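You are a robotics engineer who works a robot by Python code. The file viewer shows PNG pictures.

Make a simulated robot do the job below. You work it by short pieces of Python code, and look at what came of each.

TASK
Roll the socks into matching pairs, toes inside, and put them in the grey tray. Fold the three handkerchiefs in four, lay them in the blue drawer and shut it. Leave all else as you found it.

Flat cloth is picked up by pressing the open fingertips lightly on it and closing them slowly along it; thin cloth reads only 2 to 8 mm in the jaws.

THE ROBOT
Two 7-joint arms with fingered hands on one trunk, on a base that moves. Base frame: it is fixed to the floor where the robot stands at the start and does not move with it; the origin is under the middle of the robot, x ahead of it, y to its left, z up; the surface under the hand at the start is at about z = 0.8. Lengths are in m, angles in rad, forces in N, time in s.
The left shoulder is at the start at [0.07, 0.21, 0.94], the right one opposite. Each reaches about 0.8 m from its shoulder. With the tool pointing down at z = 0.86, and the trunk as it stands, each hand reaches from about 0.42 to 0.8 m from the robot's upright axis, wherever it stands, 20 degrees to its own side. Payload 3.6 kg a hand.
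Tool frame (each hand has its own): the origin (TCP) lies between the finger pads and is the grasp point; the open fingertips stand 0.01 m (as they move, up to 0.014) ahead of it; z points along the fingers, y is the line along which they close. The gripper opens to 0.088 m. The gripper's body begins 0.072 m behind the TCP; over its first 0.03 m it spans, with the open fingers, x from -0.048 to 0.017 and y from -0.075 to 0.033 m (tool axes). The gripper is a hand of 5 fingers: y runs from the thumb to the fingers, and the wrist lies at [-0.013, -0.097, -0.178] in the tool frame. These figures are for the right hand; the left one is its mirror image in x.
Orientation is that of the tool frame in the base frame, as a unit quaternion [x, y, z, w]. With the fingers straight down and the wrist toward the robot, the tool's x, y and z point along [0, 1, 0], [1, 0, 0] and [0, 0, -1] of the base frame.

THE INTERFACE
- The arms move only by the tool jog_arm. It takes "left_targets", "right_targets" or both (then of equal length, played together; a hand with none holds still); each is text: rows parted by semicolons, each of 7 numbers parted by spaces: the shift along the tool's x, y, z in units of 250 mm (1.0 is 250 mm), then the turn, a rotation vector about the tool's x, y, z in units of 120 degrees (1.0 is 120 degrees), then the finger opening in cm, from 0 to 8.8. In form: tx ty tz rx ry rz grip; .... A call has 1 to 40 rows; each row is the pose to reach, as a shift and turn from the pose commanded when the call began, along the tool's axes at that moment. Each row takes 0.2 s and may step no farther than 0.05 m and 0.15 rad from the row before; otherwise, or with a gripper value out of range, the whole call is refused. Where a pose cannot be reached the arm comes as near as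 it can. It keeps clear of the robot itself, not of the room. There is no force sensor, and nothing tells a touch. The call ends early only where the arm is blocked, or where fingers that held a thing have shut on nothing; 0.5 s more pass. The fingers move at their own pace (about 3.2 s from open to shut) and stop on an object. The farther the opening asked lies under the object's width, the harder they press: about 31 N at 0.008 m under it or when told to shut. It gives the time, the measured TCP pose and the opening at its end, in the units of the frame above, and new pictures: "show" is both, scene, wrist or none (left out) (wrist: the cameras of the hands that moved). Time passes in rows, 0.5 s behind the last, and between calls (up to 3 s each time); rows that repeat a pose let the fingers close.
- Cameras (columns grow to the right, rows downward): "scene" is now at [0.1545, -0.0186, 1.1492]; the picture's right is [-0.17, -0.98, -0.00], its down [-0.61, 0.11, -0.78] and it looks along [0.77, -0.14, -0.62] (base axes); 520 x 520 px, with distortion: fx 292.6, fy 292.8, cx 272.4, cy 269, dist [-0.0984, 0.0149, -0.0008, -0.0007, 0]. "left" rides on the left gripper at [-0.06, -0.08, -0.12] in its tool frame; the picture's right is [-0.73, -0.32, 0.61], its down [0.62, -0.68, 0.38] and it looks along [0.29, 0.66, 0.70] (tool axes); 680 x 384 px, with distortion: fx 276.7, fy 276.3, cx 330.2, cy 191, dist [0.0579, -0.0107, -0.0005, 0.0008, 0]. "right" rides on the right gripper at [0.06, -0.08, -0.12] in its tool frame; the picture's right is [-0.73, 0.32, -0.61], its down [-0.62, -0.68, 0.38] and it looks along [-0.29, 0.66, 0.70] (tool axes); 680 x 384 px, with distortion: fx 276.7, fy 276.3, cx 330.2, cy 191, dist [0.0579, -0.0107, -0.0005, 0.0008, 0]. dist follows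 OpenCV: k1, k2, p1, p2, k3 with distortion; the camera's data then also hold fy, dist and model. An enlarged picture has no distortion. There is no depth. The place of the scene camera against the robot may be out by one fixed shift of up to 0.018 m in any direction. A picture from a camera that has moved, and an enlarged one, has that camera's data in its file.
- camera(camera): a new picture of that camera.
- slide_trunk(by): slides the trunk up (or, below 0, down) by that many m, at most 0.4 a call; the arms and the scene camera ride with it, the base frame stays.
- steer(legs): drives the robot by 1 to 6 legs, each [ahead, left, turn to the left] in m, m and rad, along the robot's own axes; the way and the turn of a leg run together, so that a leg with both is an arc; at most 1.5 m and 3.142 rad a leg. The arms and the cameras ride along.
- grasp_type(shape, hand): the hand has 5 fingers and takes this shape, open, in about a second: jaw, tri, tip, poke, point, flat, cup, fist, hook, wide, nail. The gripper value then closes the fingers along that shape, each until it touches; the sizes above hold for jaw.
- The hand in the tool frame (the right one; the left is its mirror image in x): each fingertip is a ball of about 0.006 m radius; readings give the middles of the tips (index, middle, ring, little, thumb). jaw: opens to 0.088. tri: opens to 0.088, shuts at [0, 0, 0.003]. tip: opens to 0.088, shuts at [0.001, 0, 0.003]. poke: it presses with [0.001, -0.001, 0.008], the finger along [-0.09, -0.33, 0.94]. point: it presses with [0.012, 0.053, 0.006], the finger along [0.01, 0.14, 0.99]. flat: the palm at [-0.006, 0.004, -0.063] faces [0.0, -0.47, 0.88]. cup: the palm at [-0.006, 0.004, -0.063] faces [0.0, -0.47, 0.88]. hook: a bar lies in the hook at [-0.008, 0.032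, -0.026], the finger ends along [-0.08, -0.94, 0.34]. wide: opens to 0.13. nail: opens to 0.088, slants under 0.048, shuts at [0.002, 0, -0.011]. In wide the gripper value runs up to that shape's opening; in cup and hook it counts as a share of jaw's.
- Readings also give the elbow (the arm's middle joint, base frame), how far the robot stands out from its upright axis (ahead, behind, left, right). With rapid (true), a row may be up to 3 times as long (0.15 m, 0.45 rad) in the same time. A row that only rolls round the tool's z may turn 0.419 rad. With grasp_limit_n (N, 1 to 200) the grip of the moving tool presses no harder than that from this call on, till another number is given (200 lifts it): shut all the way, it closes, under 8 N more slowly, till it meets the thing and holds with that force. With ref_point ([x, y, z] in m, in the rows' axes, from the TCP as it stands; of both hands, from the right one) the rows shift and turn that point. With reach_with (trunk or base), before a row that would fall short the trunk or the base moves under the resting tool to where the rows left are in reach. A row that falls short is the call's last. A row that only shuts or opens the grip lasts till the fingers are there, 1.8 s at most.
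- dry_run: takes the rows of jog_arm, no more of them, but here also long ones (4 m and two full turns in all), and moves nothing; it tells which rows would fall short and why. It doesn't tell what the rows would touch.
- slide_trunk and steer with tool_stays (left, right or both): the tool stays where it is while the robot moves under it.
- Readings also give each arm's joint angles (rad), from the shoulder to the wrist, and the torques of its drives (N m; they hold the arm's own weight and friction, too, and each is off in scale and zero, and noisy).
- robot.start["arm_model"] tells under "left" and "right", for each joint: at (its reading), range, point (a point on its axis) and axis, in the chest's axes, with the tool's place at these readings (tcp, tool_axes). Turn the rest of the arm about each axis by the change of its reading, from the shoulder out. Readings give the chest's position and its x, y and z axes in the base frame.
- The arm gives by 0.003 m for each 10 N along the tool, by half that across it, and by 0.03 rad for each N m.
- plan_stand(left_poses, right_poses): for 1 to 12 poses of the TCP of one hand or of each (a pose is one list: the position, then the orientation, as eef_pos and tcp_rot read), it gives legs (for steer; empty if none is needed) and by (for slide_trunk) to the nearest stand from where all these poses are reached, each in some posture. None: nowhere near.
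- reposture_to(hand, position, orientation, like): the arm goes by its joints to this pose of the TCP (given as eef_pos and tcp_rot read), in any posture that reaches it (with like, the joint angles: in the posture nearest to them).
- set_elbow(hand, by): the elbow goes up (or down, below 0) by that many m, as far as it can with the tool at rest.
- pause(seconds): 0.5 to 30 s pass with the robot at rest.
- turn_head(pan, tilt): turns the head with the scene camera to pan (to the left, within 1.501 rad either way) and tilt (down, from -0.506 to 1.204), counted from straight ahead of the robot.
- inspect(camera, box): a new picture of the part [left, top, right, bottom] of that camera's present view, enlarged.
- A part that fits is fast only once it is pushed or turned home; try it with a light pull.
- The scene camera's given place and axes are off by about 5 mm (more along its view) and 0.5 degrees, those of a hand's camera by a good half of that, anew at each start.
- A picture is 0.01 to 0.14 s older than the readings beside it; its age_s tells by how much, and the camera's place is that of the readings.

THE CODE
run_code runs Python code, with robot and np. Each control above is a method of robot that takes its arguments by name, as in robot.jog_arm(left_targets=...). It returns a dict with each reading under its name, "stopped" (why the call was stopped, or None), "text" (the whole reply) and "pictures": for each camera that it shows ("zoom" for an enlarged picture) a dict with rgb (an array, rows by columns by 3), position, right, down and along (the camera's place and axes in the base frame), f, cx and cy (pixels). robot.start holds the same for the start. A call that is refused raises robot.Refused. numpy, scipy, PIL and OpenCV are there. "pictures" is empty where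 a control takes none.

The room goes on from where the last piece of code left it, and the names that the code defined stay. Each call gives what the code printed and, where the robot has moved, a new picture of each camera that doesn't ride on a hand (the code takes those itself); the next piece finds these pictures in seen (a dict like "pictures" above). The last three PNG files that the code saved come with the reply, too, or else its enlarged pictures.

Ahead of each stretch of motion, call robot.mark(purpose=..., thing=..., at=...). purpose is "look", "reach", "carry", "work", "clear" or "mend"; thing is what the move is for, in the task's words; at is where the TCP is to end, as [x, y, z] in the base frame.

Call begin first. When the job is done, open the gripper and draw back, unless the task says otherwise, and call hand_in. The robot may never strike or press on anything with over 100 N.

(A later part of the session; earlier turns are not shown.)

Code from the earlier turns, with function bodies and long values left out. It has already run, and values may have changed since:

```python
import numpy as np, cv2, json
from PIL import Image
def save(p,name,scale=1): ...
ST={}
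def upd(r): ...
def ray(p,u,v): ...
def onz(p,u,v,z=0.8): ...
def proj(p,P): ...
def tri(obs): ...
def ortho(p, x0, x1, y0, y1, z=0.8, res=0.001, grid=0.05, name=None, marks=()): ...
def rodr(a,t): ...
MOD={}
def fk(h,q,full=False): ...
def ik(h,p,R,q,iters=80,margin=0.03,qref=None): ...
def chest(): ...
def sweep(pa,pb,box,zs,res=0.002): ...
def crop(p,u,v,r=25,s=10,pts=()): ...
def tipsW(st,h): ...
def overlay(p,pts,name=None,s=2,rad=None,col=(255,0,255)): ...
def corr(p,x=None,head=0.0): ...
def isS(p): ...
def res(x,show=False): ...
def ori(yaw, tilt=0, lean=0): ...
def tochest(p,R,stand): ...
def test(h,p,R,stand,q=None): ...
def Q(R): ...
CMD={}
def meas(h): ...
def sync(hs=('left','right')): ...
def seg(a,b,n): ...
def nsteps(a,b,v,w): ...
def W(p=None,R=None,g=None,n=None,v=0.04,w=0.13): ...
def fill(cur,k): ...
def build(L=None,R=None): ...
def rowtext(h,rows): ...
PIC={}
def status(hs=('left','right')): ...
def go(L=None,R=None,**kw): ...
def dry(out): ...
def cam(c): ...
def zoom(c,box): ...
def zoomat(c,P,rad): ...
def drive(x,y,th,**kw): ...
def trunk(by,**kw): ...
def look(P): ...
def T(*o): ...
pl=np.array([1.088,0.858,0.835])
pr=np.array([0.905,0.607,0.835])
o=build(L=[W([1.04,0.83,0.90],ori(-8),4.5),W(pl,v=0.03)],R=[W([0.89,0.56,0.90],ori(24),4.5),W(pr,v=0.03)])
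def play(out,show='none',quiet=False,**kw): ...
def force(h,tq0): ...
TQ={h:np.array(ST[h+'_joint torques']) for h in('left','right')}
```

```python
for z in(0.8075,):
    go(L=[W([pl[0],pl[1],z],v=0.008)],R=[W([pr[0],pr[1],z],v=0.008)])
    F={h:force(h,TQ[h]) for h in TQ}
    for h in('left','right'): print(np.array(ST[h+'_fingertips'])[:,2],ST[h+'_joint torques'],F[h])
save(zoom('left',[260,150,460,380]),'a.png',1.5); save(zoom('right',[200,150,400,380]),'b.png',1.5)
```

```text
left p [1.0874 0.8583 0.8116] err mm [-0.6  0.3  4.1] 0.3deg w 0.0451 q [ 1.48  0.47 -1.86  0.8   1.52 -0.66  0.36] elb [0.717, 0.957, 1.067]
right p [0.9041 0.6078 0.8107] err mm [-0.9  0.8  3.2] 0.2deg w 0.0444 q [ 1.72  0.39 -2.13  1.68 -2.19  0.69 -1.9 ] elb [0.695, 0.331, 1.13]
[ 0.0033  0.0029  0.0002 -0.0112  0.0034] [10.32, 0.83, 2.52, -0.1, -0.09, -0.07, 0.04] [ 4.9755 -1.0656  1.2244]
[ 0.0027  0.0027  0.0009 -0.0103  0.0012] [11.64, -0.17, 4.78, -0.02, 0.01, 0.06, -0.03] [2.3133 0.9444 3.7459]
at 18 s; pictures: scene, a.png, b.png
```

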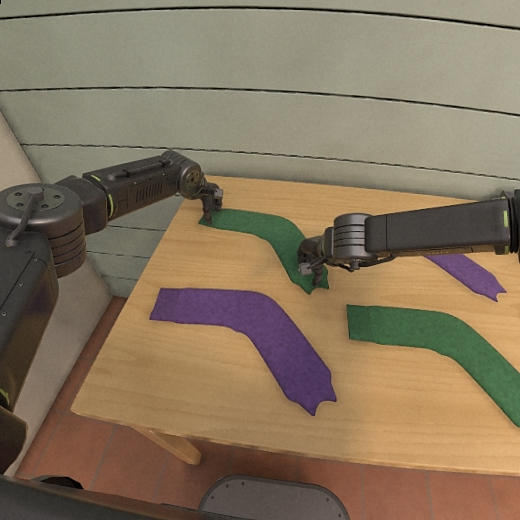

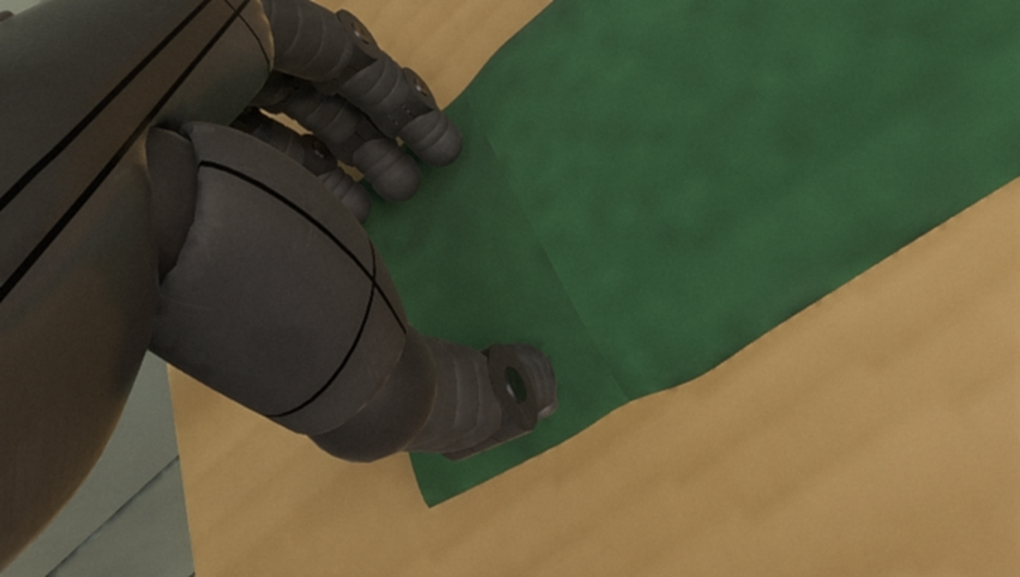

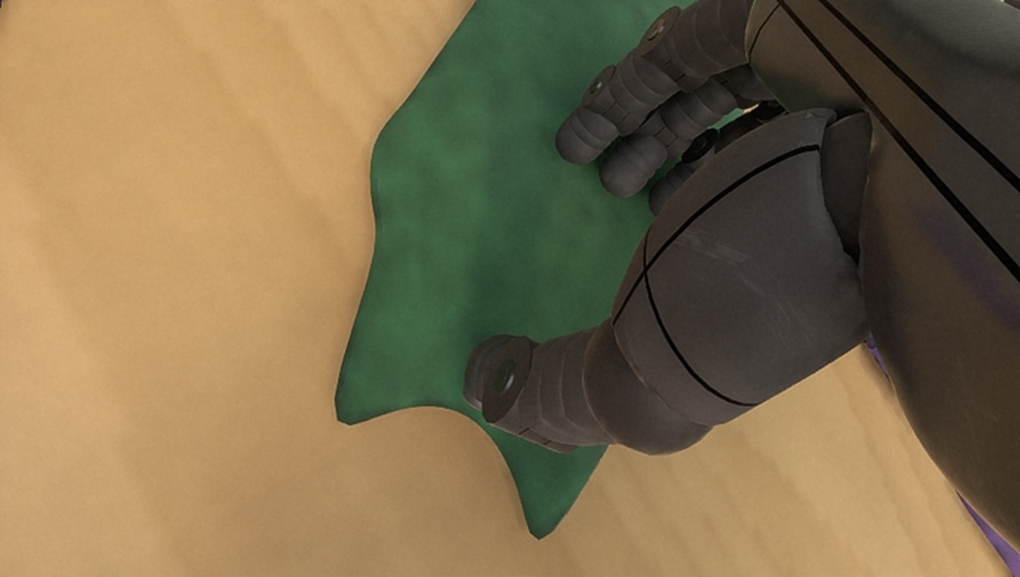

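```python
robot.mark(purpose='reach',thing='far green sock',at=[1.088,0.858,0.809])
go(L=[W([pl[0],pl[1],0.809],g=0,n=10),W(n=2)],R=[W([pr[0],pr[1],0.809],g=0,n=10),W(n=2)])
for h in('left','right'): print(np.array(ST[h+'_fingertips']))
save(zoom('left',[260,130,480,380]),'a.png',1.5); save(zoom('right',[180,130,400,380]),'b.png',1.5)
```

```text
left p [1.088  0.8579 0.8119] err mm [ 0.  -0.1  2.9] 0.3deg w 0.0048 q [ 1.48  0.46 -1.86  0.79  1.52 -0.66  0.36] elb [0.717, 0.956, 1.067]
right p [0.9039 0.6071 0.8112] err mm [-1.1  0.1  2.2] 0.1deg w 0.0044 q [ 1.73  0.39 -2.13  1.69 -2.18  0.69 -1.9 ] elb [0.694, 0.331, 1.13]
[[-0.0072  0.01    0.0034]
 [ 0.0093  0.0101  0.0025]
 [ 0.0243  0.0039  0.0001]
 [ 0.0362  0.006  -0.0093]
 [ 0.0004  0.0026 -0.0018]]
[[ 0.0056  0.0124  0.0035]
 [-0.0076  0.0063  0.0017]
 [-0.0234  0.0037  0.0005]
 [-0.0358  0.0061 -0.0099]
 [ 0.0026  0.0038 -0.0021]]
at 23 s; pictures: scene, a.png, b.png
```

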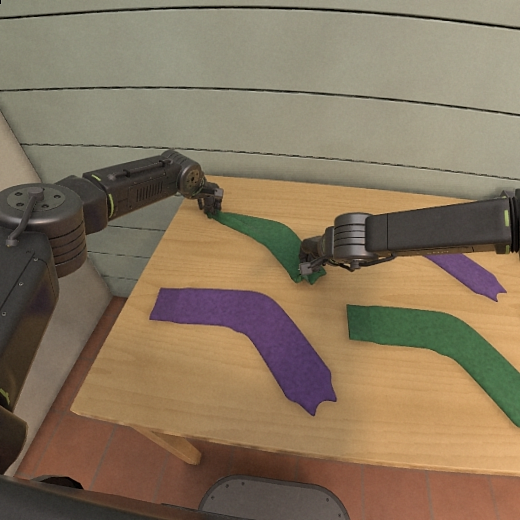

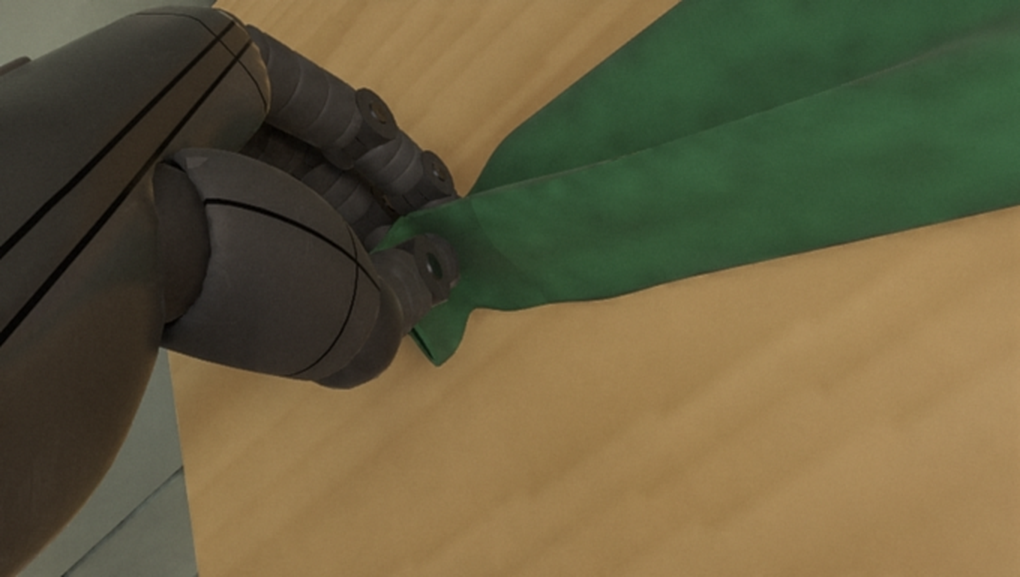

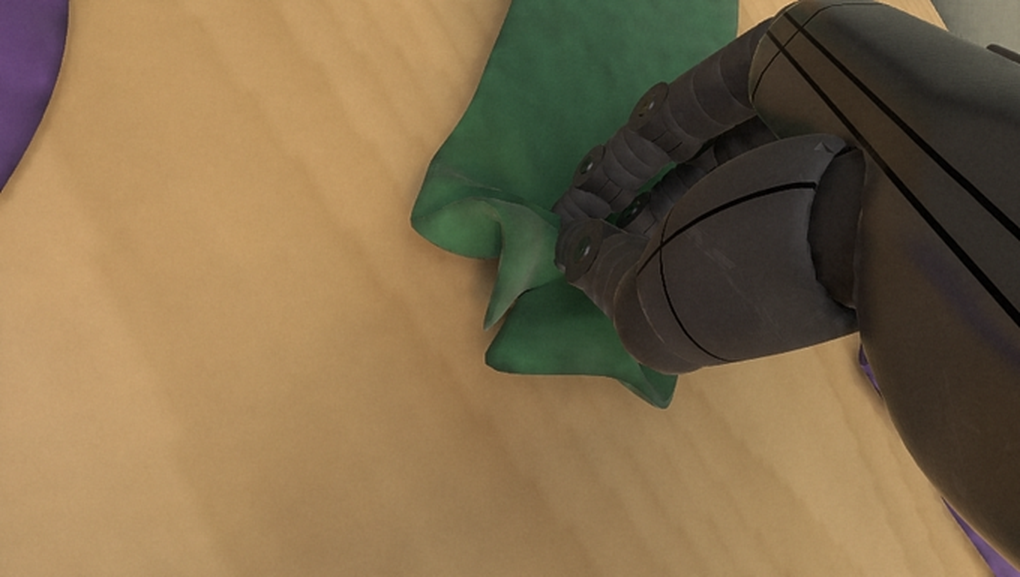

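```python
robot.mark(purpose='carry',thing='green sock',at=[0.792,0.506,0.82])
go(L=[W(pl*[1,1,0]+[0,0,0.84],v=0.012),W([1.04,0.83,0.97],ori(-5),v=0.03)],R=[W(pr*[1,1,0]+[0,0,0.84],v=0.012),W([0.875,0.565,0.97],ori(27),v=0.03)],show='wrist')
save(PIC['left'],'a.png',1.5); save(PIC['right'],'b.png',1.5); save(zoomat('scene',[0.96,0.7,0.9],0.28),'c.png',1.8)
```

```text
left p [1.0393 0.83   0.9711] err mm [-0.7  0.   1.1] 0.3deg w 0.0048 q [ 1.88  0.62 -1.93  1.28  1.45 -0.94  0.71] elb [0.69, 1.002, 1.17]
right p [0.8745 0.5655 0.9709] err mm [-0.5  0.5  0.9] 0.4deg w 0.0004 q [ 2.1   0.61 -2.06  1.91 -1.71  0.8  -2.26] elb [0.636, 0.272, 1.223]
at 25 s; pictures: scene, a.png, b.png, c.png
```

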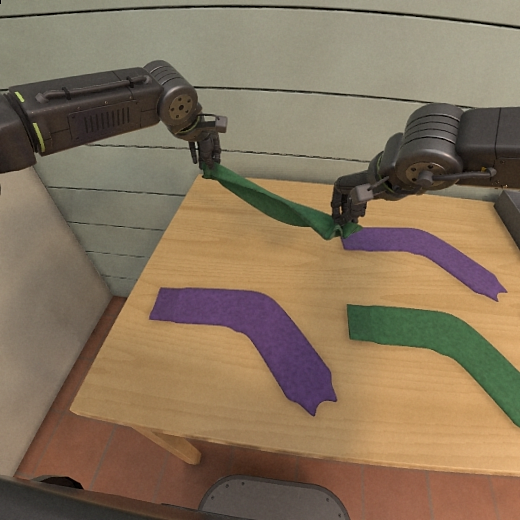

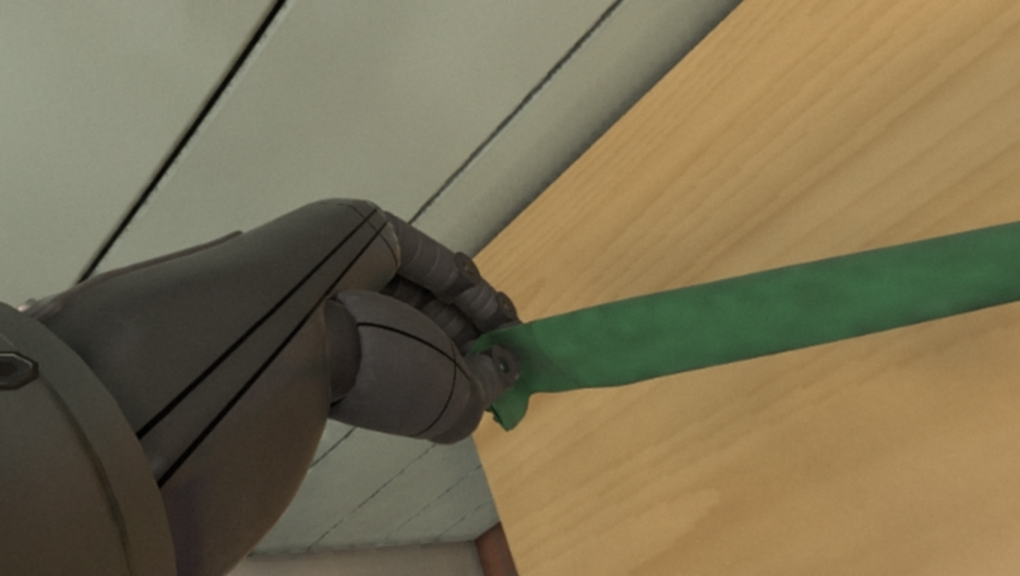

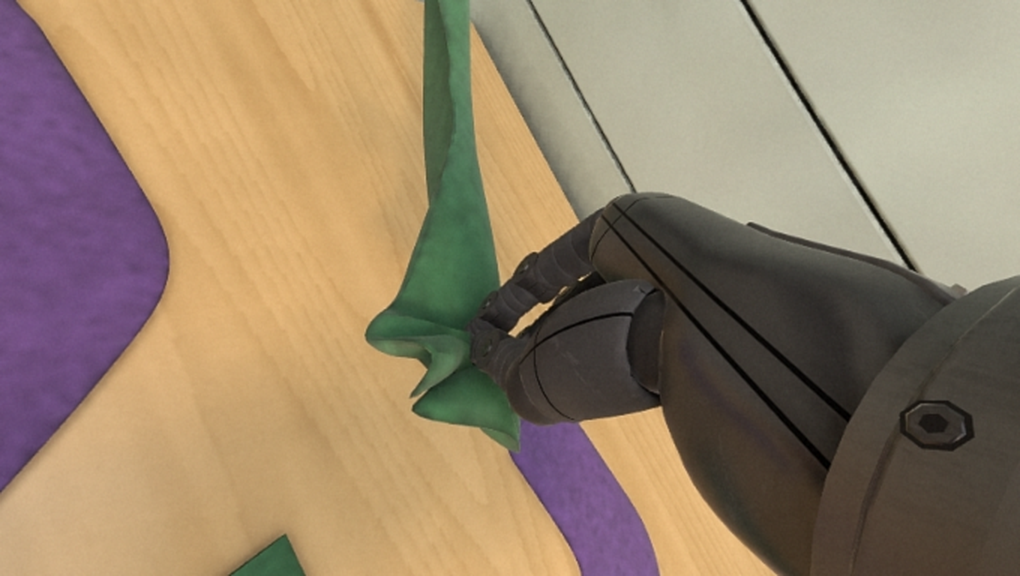

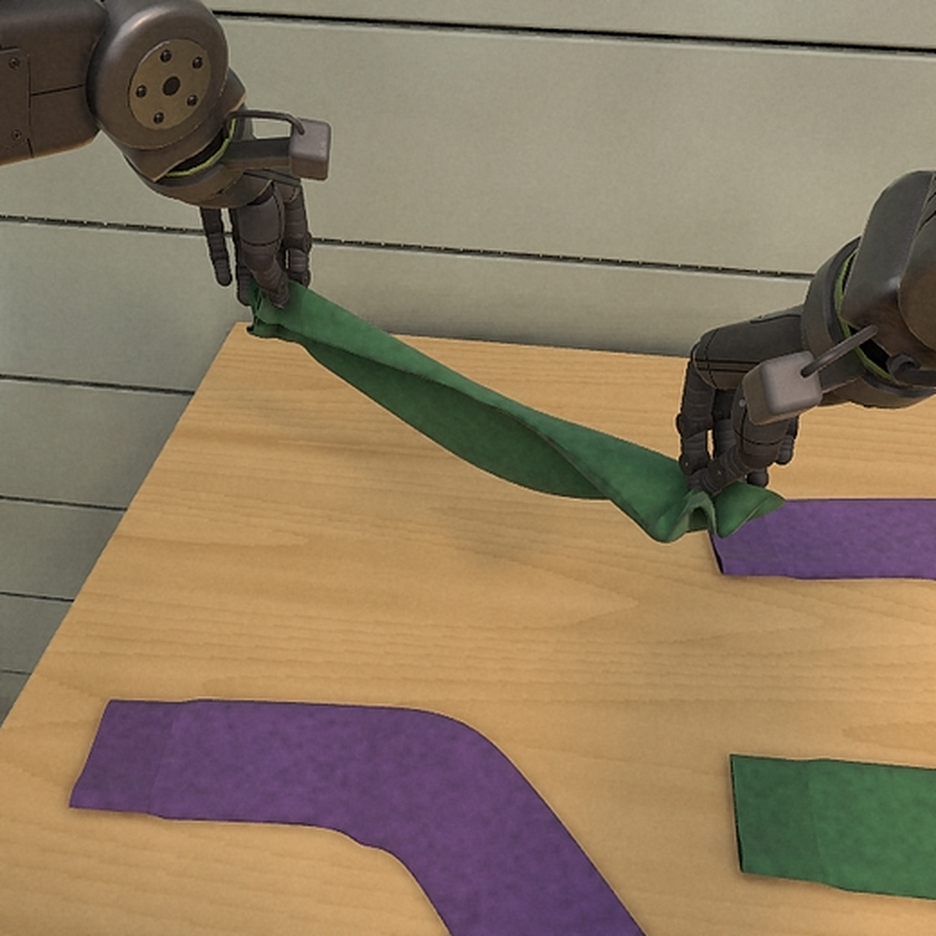

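```python
def limmargin(h,q):
    r=MOD[h]['rng']; return min((q-r[:,0]).min(),(r[:,1]-q).min())
def follow(h,poses,stand,q0):
    q=np.array(q0); worst=0; Qs=[]; E=[]
    for p,R in poses:
        pc,Rc=tochest(p,R,stand); q,e1,e2=ik(h,pc,Rc,q,iters=40); Qs.append(q); E.append(e1+0.2*e2)
    return np.array(Qs),np.array(E)
stations=[([0.63,0.23],30),([0.72,0.285],32),([0.775,0.35],65),([0.79,0.44],88),([0.79,0.51],88)]
tl=[0,25,50,25,0,-20,-40,-55,-70,-85]
for sx,sy,th in((0.15,0.40,-0.058),(0.2,0.45,-0.058),(0.2,0.3,-0.058),(0.25,0.55,-0.058),(0.25,0.55,-0.4)):
  for cz in(1.1,1.25):
    out=[]
    for xy,hd in stations:
        Qs,E=follow('right',[([xy[0],xy[1],0.83],ori(hd,t)) for t in tl],(sx,sy,th,cz),ST['right_joint angles'])
        out.append(''.join('.' if e<0.003 else 'X' for e in E))
    print(sx,sy,th,cz,out)
```

```text
0.15 0.4 -0.058 1.1 ['........XX', '......XXXX', 'X...XXXXXX', 'XXXXXXXXXX', 'XXXXXXXXXX']
0.15 0.4 -0.058 1.25 ['.......XXX', '......XXXX', 'X.XXXXXXXX', 'XXXXXXXXXX', 'XXXXXXXXXX']
0.2 0.45 -0.058 1.1 ['........XX', '.......XXX', 'X...XXXXXX', 'X...XXXXXX', 'X...XXXXXX']
0.2 0.45 -0.058 1.25 ['........XX', '......XXXX', 'X...XXXXXX', 'XXXXXXXXXX', 'XXXXXXXXXX']
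0.2 0.3 -0.058 1.1 ['.XXX....XX', '..X....XXX', 'X...XXXXXX', 'X.X.XXXXXX', 'XXXXXXXXXX']
0.2 0.3 -0.058 1.25 ['.XXX....XX', '.XXX...XXX', 'X...XXXXXX', 'XXXXXXXXXX', 'XXXXXXXXXX']
0.25 0.55 -0.058 1.1 ['..X.....XX', '.......XXX', 'X...XXXXXX', 'X...XXXXXX', 'X...XXXXXX']
0.25 0.55 -0.058 1.25 ['........XX', '......XXXX', 'X...XXXXXX', 'X.X.XXXXXX', 'X.X.XXXXXX']
0.25 0.55 -0.4 1.1 ['......XXXX', '.....XXXXX', 'X...XXXXXX', 'X.X.XXXXXX', 'X.X.XXXXXX']
0.25 0.55 -0.4 1.25 ['......XXXX', '.....XXXXX', 'X.XXXXXXXX', 'XXXXXXXXXX', 'XXXXXXXXXX']
at 25 s; pictures: none, as the robot has not moved
```

```python
robot.mark(purpose='carry',thing='green sock',at=[0.792,0.506,0.82])
drive(0.20,0.40,-0.045); status()
look([0.72,0.36,0.8])
# target pose: rigid motion far green -> near green
def rig(pa,pb,qa,qb):
    pa,pb,qa,qb=[np.array(v,float) for v in(pa,pb,qa,qb)]
    a=np.arctan2(*(qb-qa)[::-1])-np.arctan2(*(pb-pa)[::-1]); M=np.array([[np.cos(a),-np.sin(a)],[np.sin(a),np.cos(a)]])
    return np.degrees(a),lambda p:M@(np.array(p)[:2]-(pa+pb)/2)+(qa+qb)/2
ang,f=rig([1.0925,0.886],[0.859,0.587],[0.793,0.534],[0.594,0.209]); tl_,tr_=f(pl),f(pr); print(ang,tl_,tr_)
n=np.array([0.85,-0.52])
go(L=[W(np.r_[tl_+0.045*n,0.925],ori(-8+ang),v=0.025)],R=[W(np.r_[tr_+0.045*n,0.925],ori(24+ang),v=0.025)],show='wrist')
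save(PIC['left'],'a.png',1.5); save(PIC['right'],'b.png',1.5); save(zoomat('scene',[0.73,0.37,0.86],0.26),'c.png',1.8)
```

```text
stand [0.2012, 0.4066, -0.049] None
left p [0.8879 0.5823 0.9717] err mm [0. 0. 0.] 0.0deg w 0.0048 q [ 1.88  0.63 -1.93  1.28  1.46 -0.94  0.7 ] elb [0.539, 0.755, 1.17]
right p [0.7231 0.3174 0.971 ] err mm [0. 0. 0.] 0.0deg w 0.0 q [ 2.1   0.61 -2.06  1.91 -1.71  0.8  -2.26] elb [0.4849, 0.024, 1.223]
6.508118719313728 [0.7913 0.5049] [0.6379 0.2348]
left p [0.8306 0.4824 0.9249] err mm [ 1.1  0.9 -0.1] 0.3deg w 0.0048 q [ 1.87  0.51 -2.    1.56  1.21 -1.01  1.24] elb [0.554, 0.722, 1.171]
right p [0.6766 0.2113 0.9247] err mm [ 0.5 -0.1 -0.3] 0.3deg w 0.0 q [ 2.12  1.   -2.2   2.13 -1.8   0.73 -2.48] elb [0.413, -0.062, 1.181]
at 31 s; pictures: scene, a.png, b.png, c.png
```

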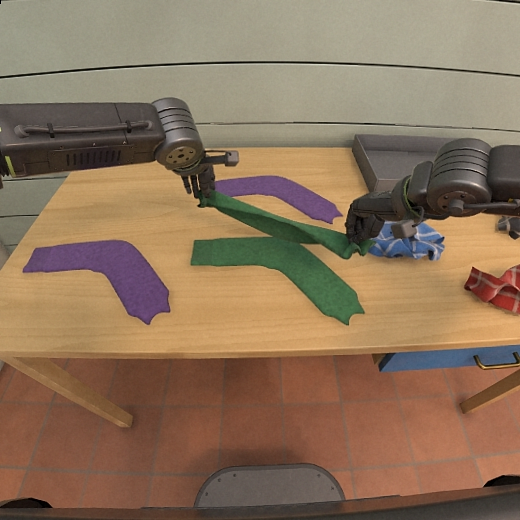

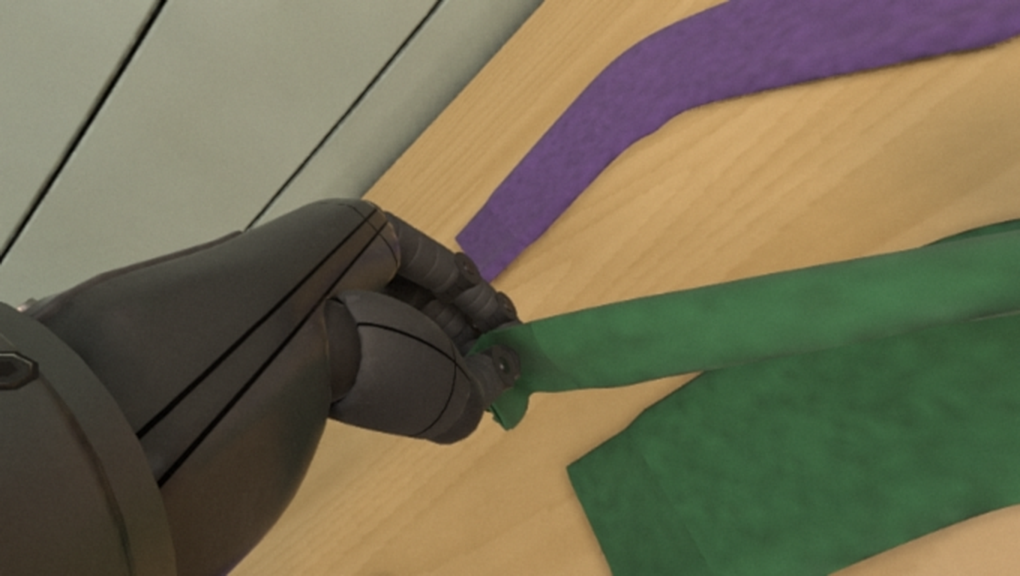

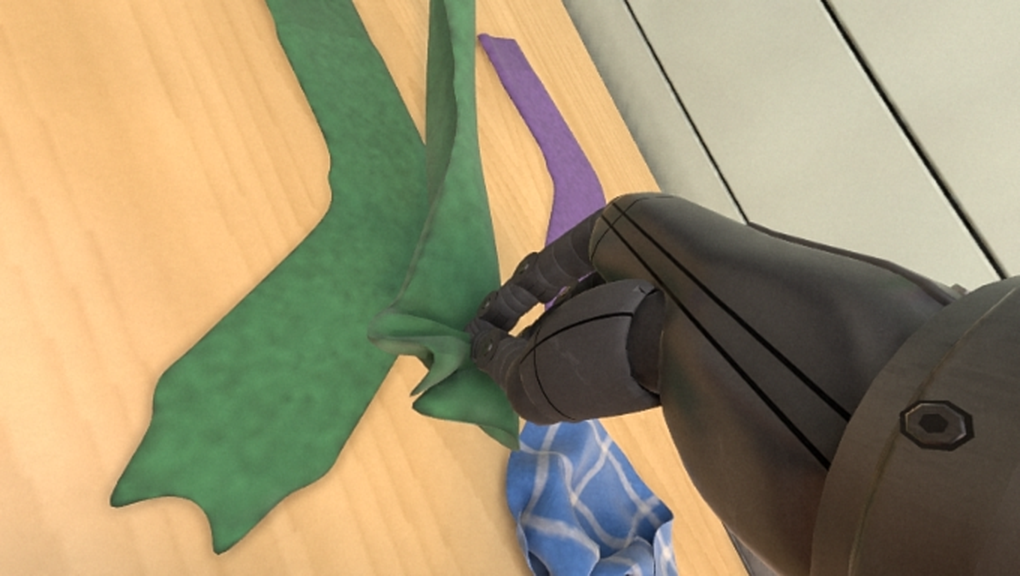

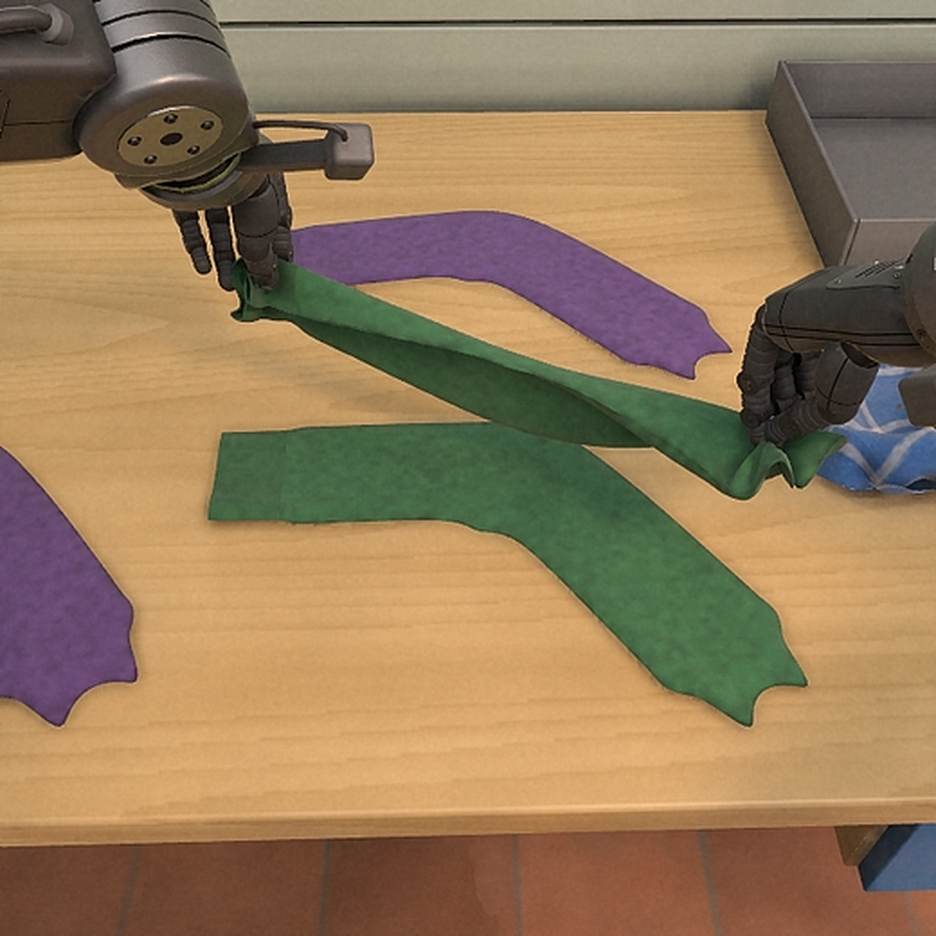

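```python
def both(d,z,**k): return dict(L=[W(np.r_[tl_+d*n,z],**k)],R=[W(np.r_[tr_+d*n,z],**k)])
def chain(*a): return dict(L=sum([x['L'] for x in a],[]),R=sum([x['R'] for x in a],[]))
go(**chain(both(0.08,0.90,v=0.02),both(0.075,0.875,v=0.012),both(0.045,0.858,v=0.012)),show='wrist')
save(PIC['left'],'a.png',1.5); save(PIC['right'],'b.png',1.5); save(zoomat('scene',[0.73,0.37,0.83],0.26),'c.png',1.8)
```

```text
left p [0.8304 0.4835 0.8576] err mm [ 0.9  2.  -0.4] 0.3deg w 0.0048 q [ 1.76  0.49 -2.05  1.53  1.08 -0.93  1.34] elb [0.563, 0.717, 1.138]
right p [0.6762 0.2117 0.8576] err mm [ 0.1  0.3 -0.4] 0.3deg w 0.0 q [ 1.89  1.   -2.16  2.11 -2.06  0.68 -2.36] elb [0.428, -0.063, 1.141]
at 34 s; pictures: scene, a.png, b.png, c.png
```

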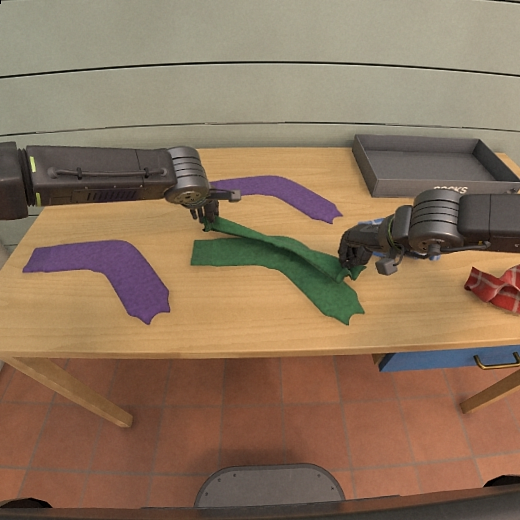

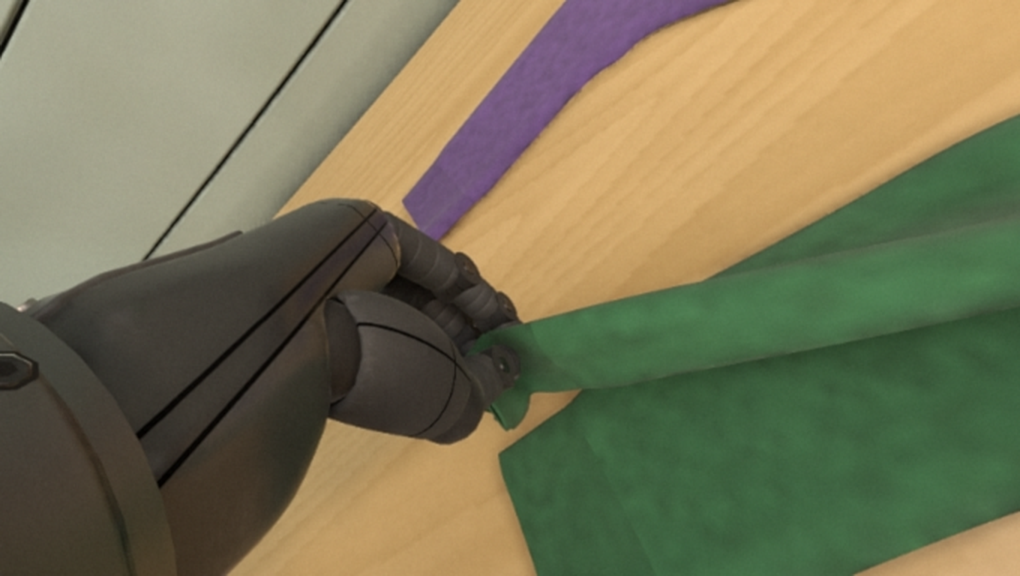

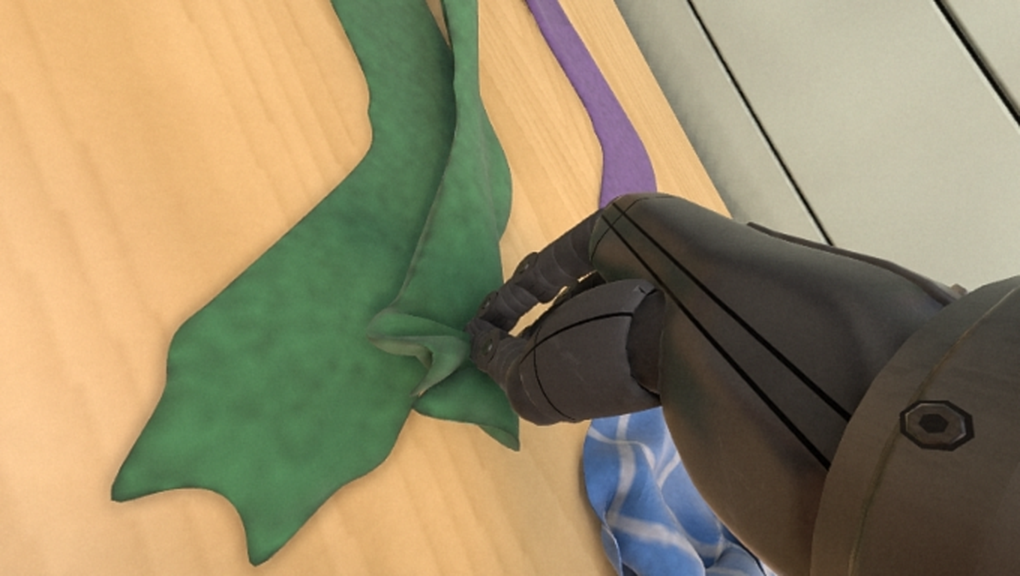

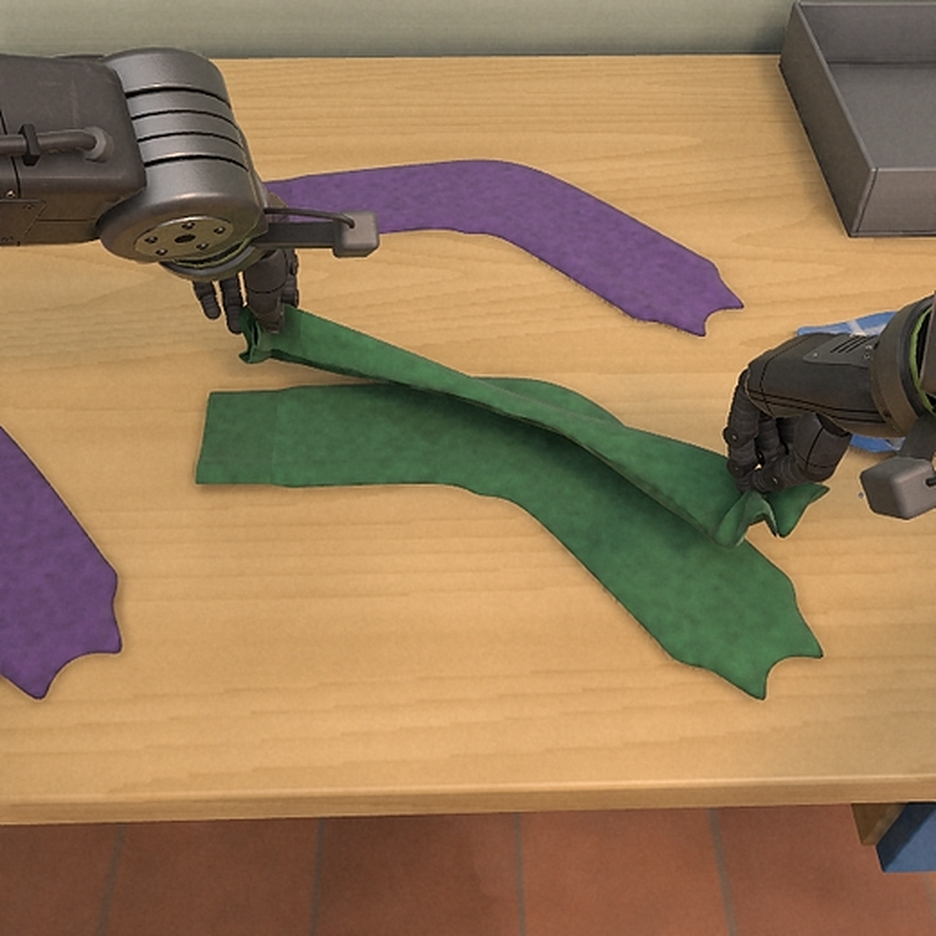

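```python
fd=np.array([np.cos(np.radians(30.5)),np.sin(np.radians(30.5))])
go(L=[W(np.r_[tl_+0.015*n,0.835],v=0.012),W(np.r_[tl_,0.816],v=0.012)],R=[W(np.r_[tr_+0.015*n+0.012*fd,0.835],v=0.012),W(np.r_[tr_+0.018*fd,0.816],v=0.012)],show='wrist')
save(PIC['left'],'a.png',1.5); save(PIC['right'],'b.png',1.5); save(zoomat('scene',[0.73,0.37,0.83],0.26),'c.png',1.8)
```

```text
left p [0.7924 0.5059 0.8153] err mm [ 1.1  1.  -0.7] 0.3deg w 0.0048 q [ 1.71  0.58 -2.1   1.7   0.89 -0.92  1.5 ] elb [0.553, 0.745, 1.122]
right p [0.6533 0.2447 0.8161] err mm [-0.1  0.7  0.1] 0.3deg w 0.0 q [ 1.72  0.93 -2.12  2.16 -2.34  0.73 -2.11] elb [0.448, -0.051, 1.114]
at 37 s; pictures: scene, a.png, b.png, c.png
```

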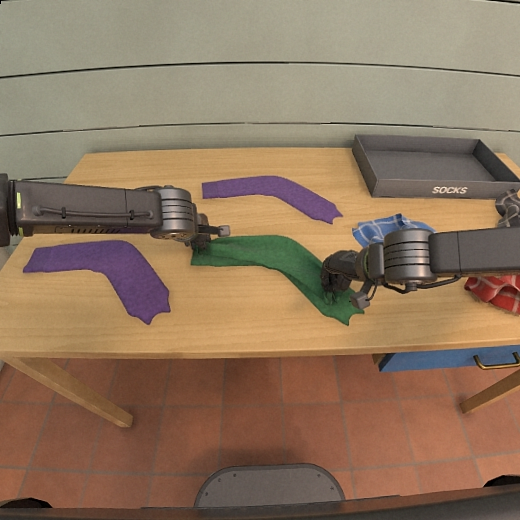

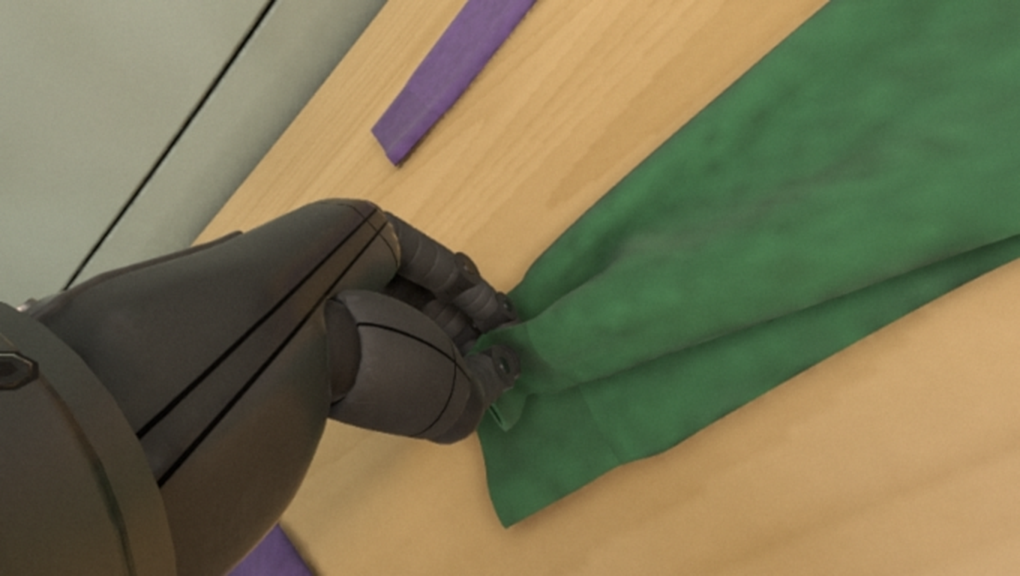

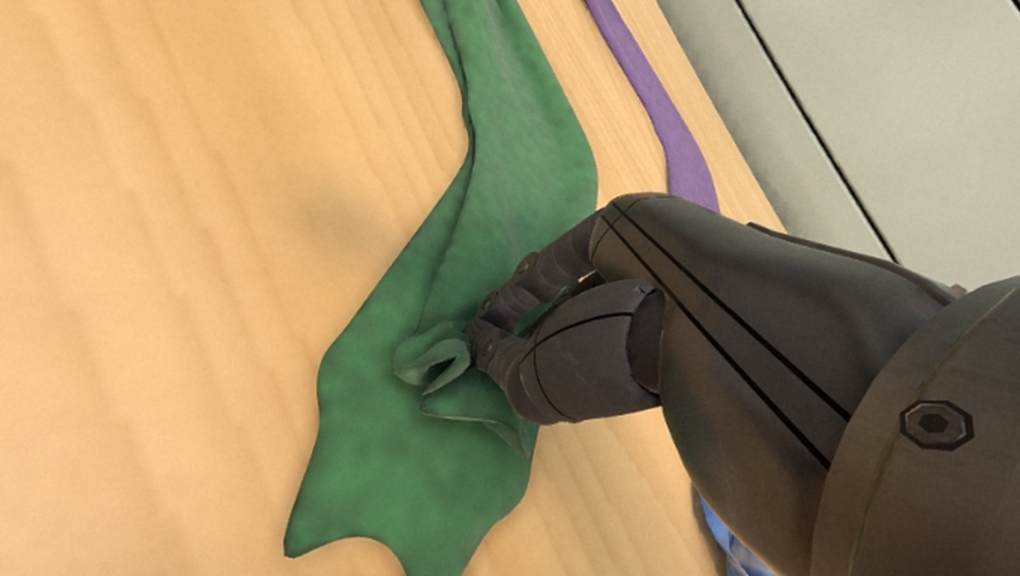

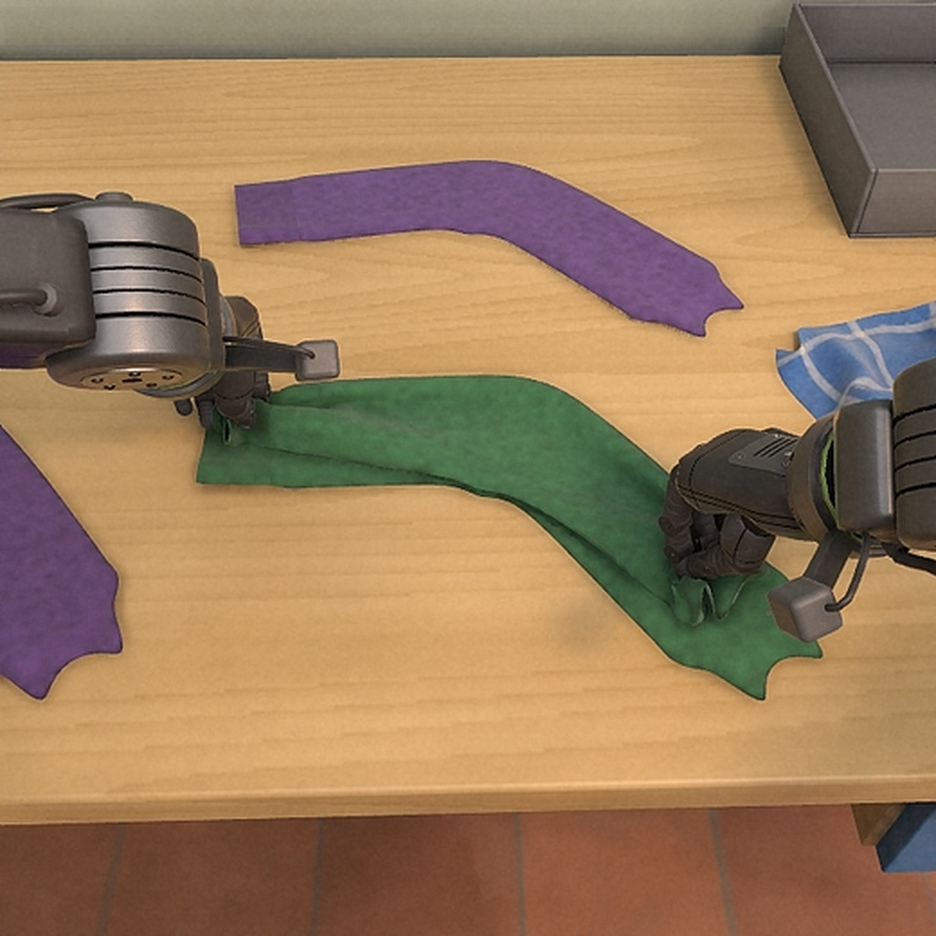

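```python
robot.mark(purpose='clear',thing='green sock',at=[0.79,0.56,0.93])
go(L=[W(np.r_[tl_+[-0.004,0],0.8155],g=4.8,n=10),W(n=1),W(np.r_[tl_,0.85],v=0.015),W([0.77,0.60,0.93])],R=[W(np.r_[tr_,0.8155],g=4.8,n=10),W(n=1),W(np.r_[tr_,0.85],v=0.015),W(np.r_[tr_-0.02*fd,0.875])],show='wrist')
save(PIC['left'],'a.png',1.5); save(PIC['right'],'b.png',1.5); save(zoomat('scene',[0.73,0.37,0.83],0.26),'c.png',1.8)
```

```text
left p [0.7708 0.6012 0.9286] err mm [ 0.8  1.2 -1.4] 0.3deg w 0.0488 q [ 2.    0.92 -2.09  1.9   1.15 -0.99  1.17] elb [0.48, 0.83, 1.171]
right p [0.6208 0.2257 0.875 ] err mm [0.1 1.  0. ] 0.3deg w 0.0459 q [ 1.92  1.08 -2.14  2.34 -2.15  0.8  -2.23] elb [0.404, -0.077, 1.141]
at 42 s; pictures: scene, a.png, b.png, c.png
```

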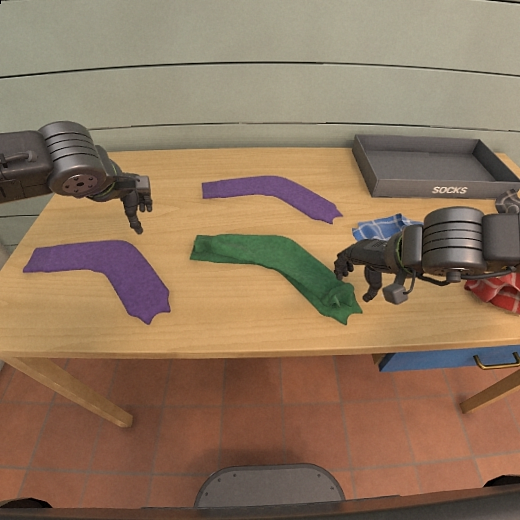

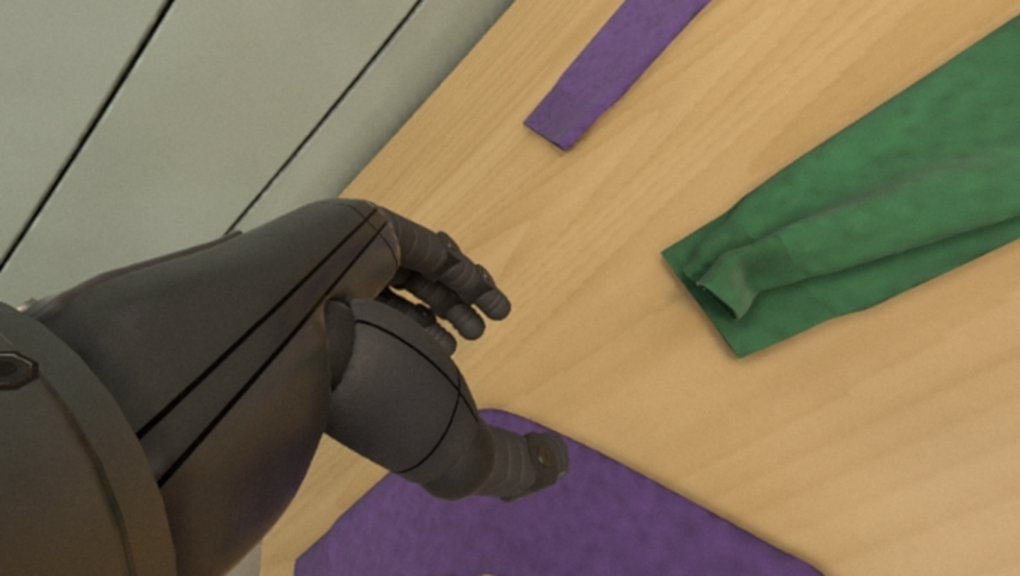

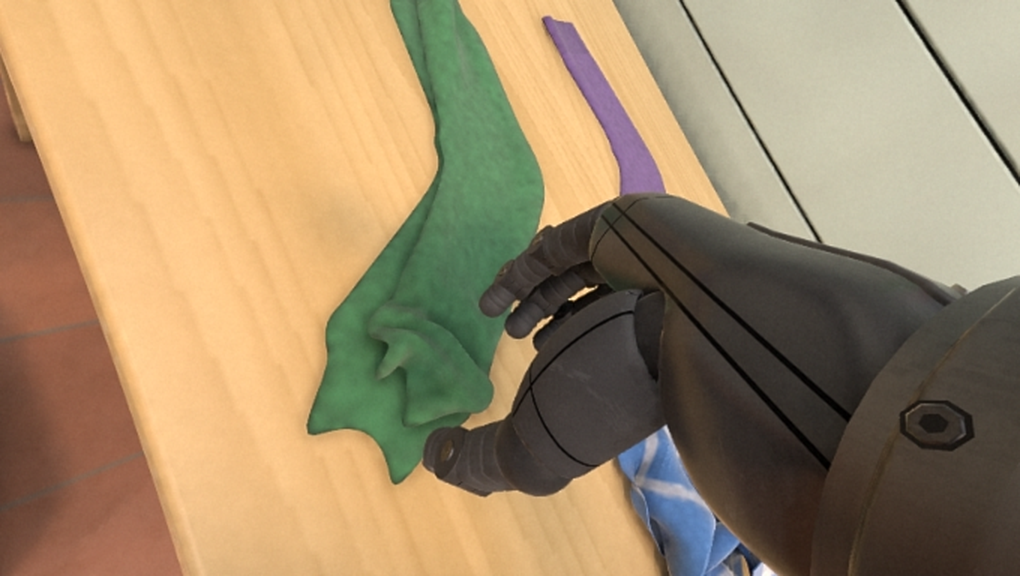

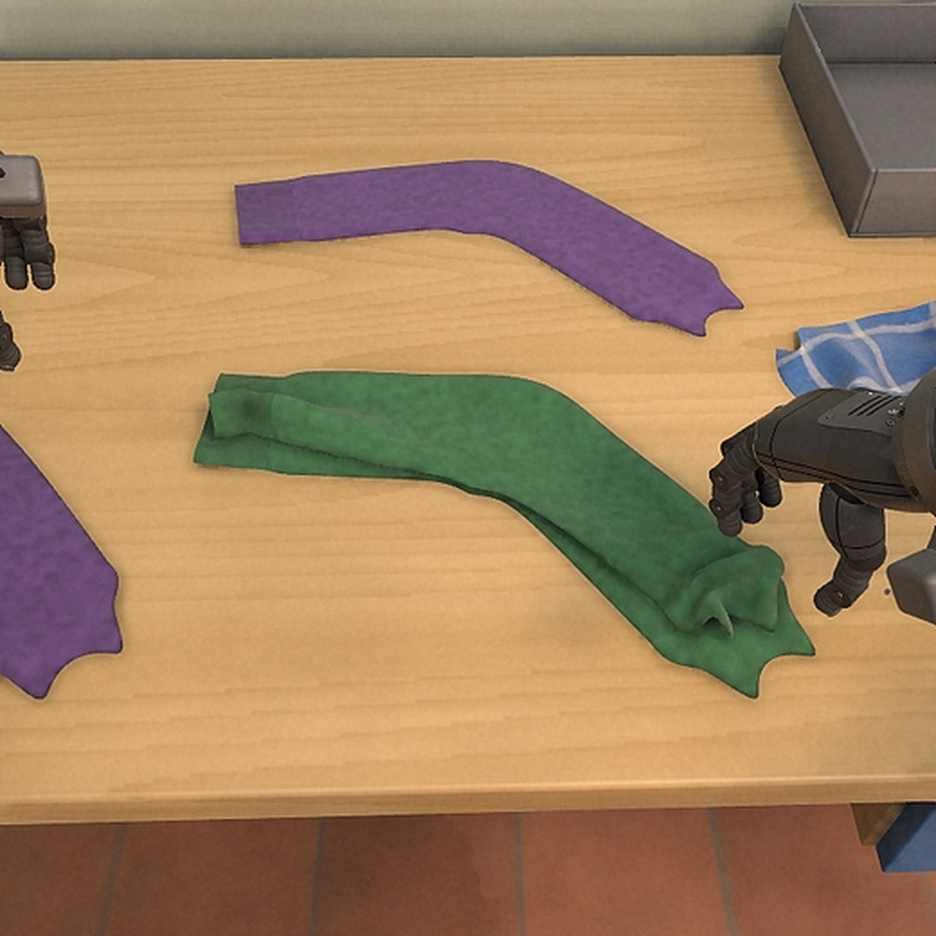

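```python
ZT0=0.802
def views(P,rad=0.12,z=0.812,hs=('right',),res=0.0004,marks=(),name='o.png'):
    ps=[zoomat('scene',P,rad*1.3)]+[cam(h) for h in hs]; ims=[]
    for p in ps:
        ortho(p,P[0]-rad,P[0]+rad,P[1]-rad,P[1]+rad,z=z,res=res,grid=0.02 if rad<0.13 else 0.05,name='t.png',marks=marks); ims.append(np.array(Image.open('t.png')))
    import os; os.remove('t.png')
    Image.fromarray(np.hstack(ims)).save(name); return ps
ps=views([0.66,0.25,0.81])
save(zoomat('right',[0.63,0.23,0.815],0.07),'b.png',1.5)
```

```text
at 42 s; pictures: o.png, b.png
```

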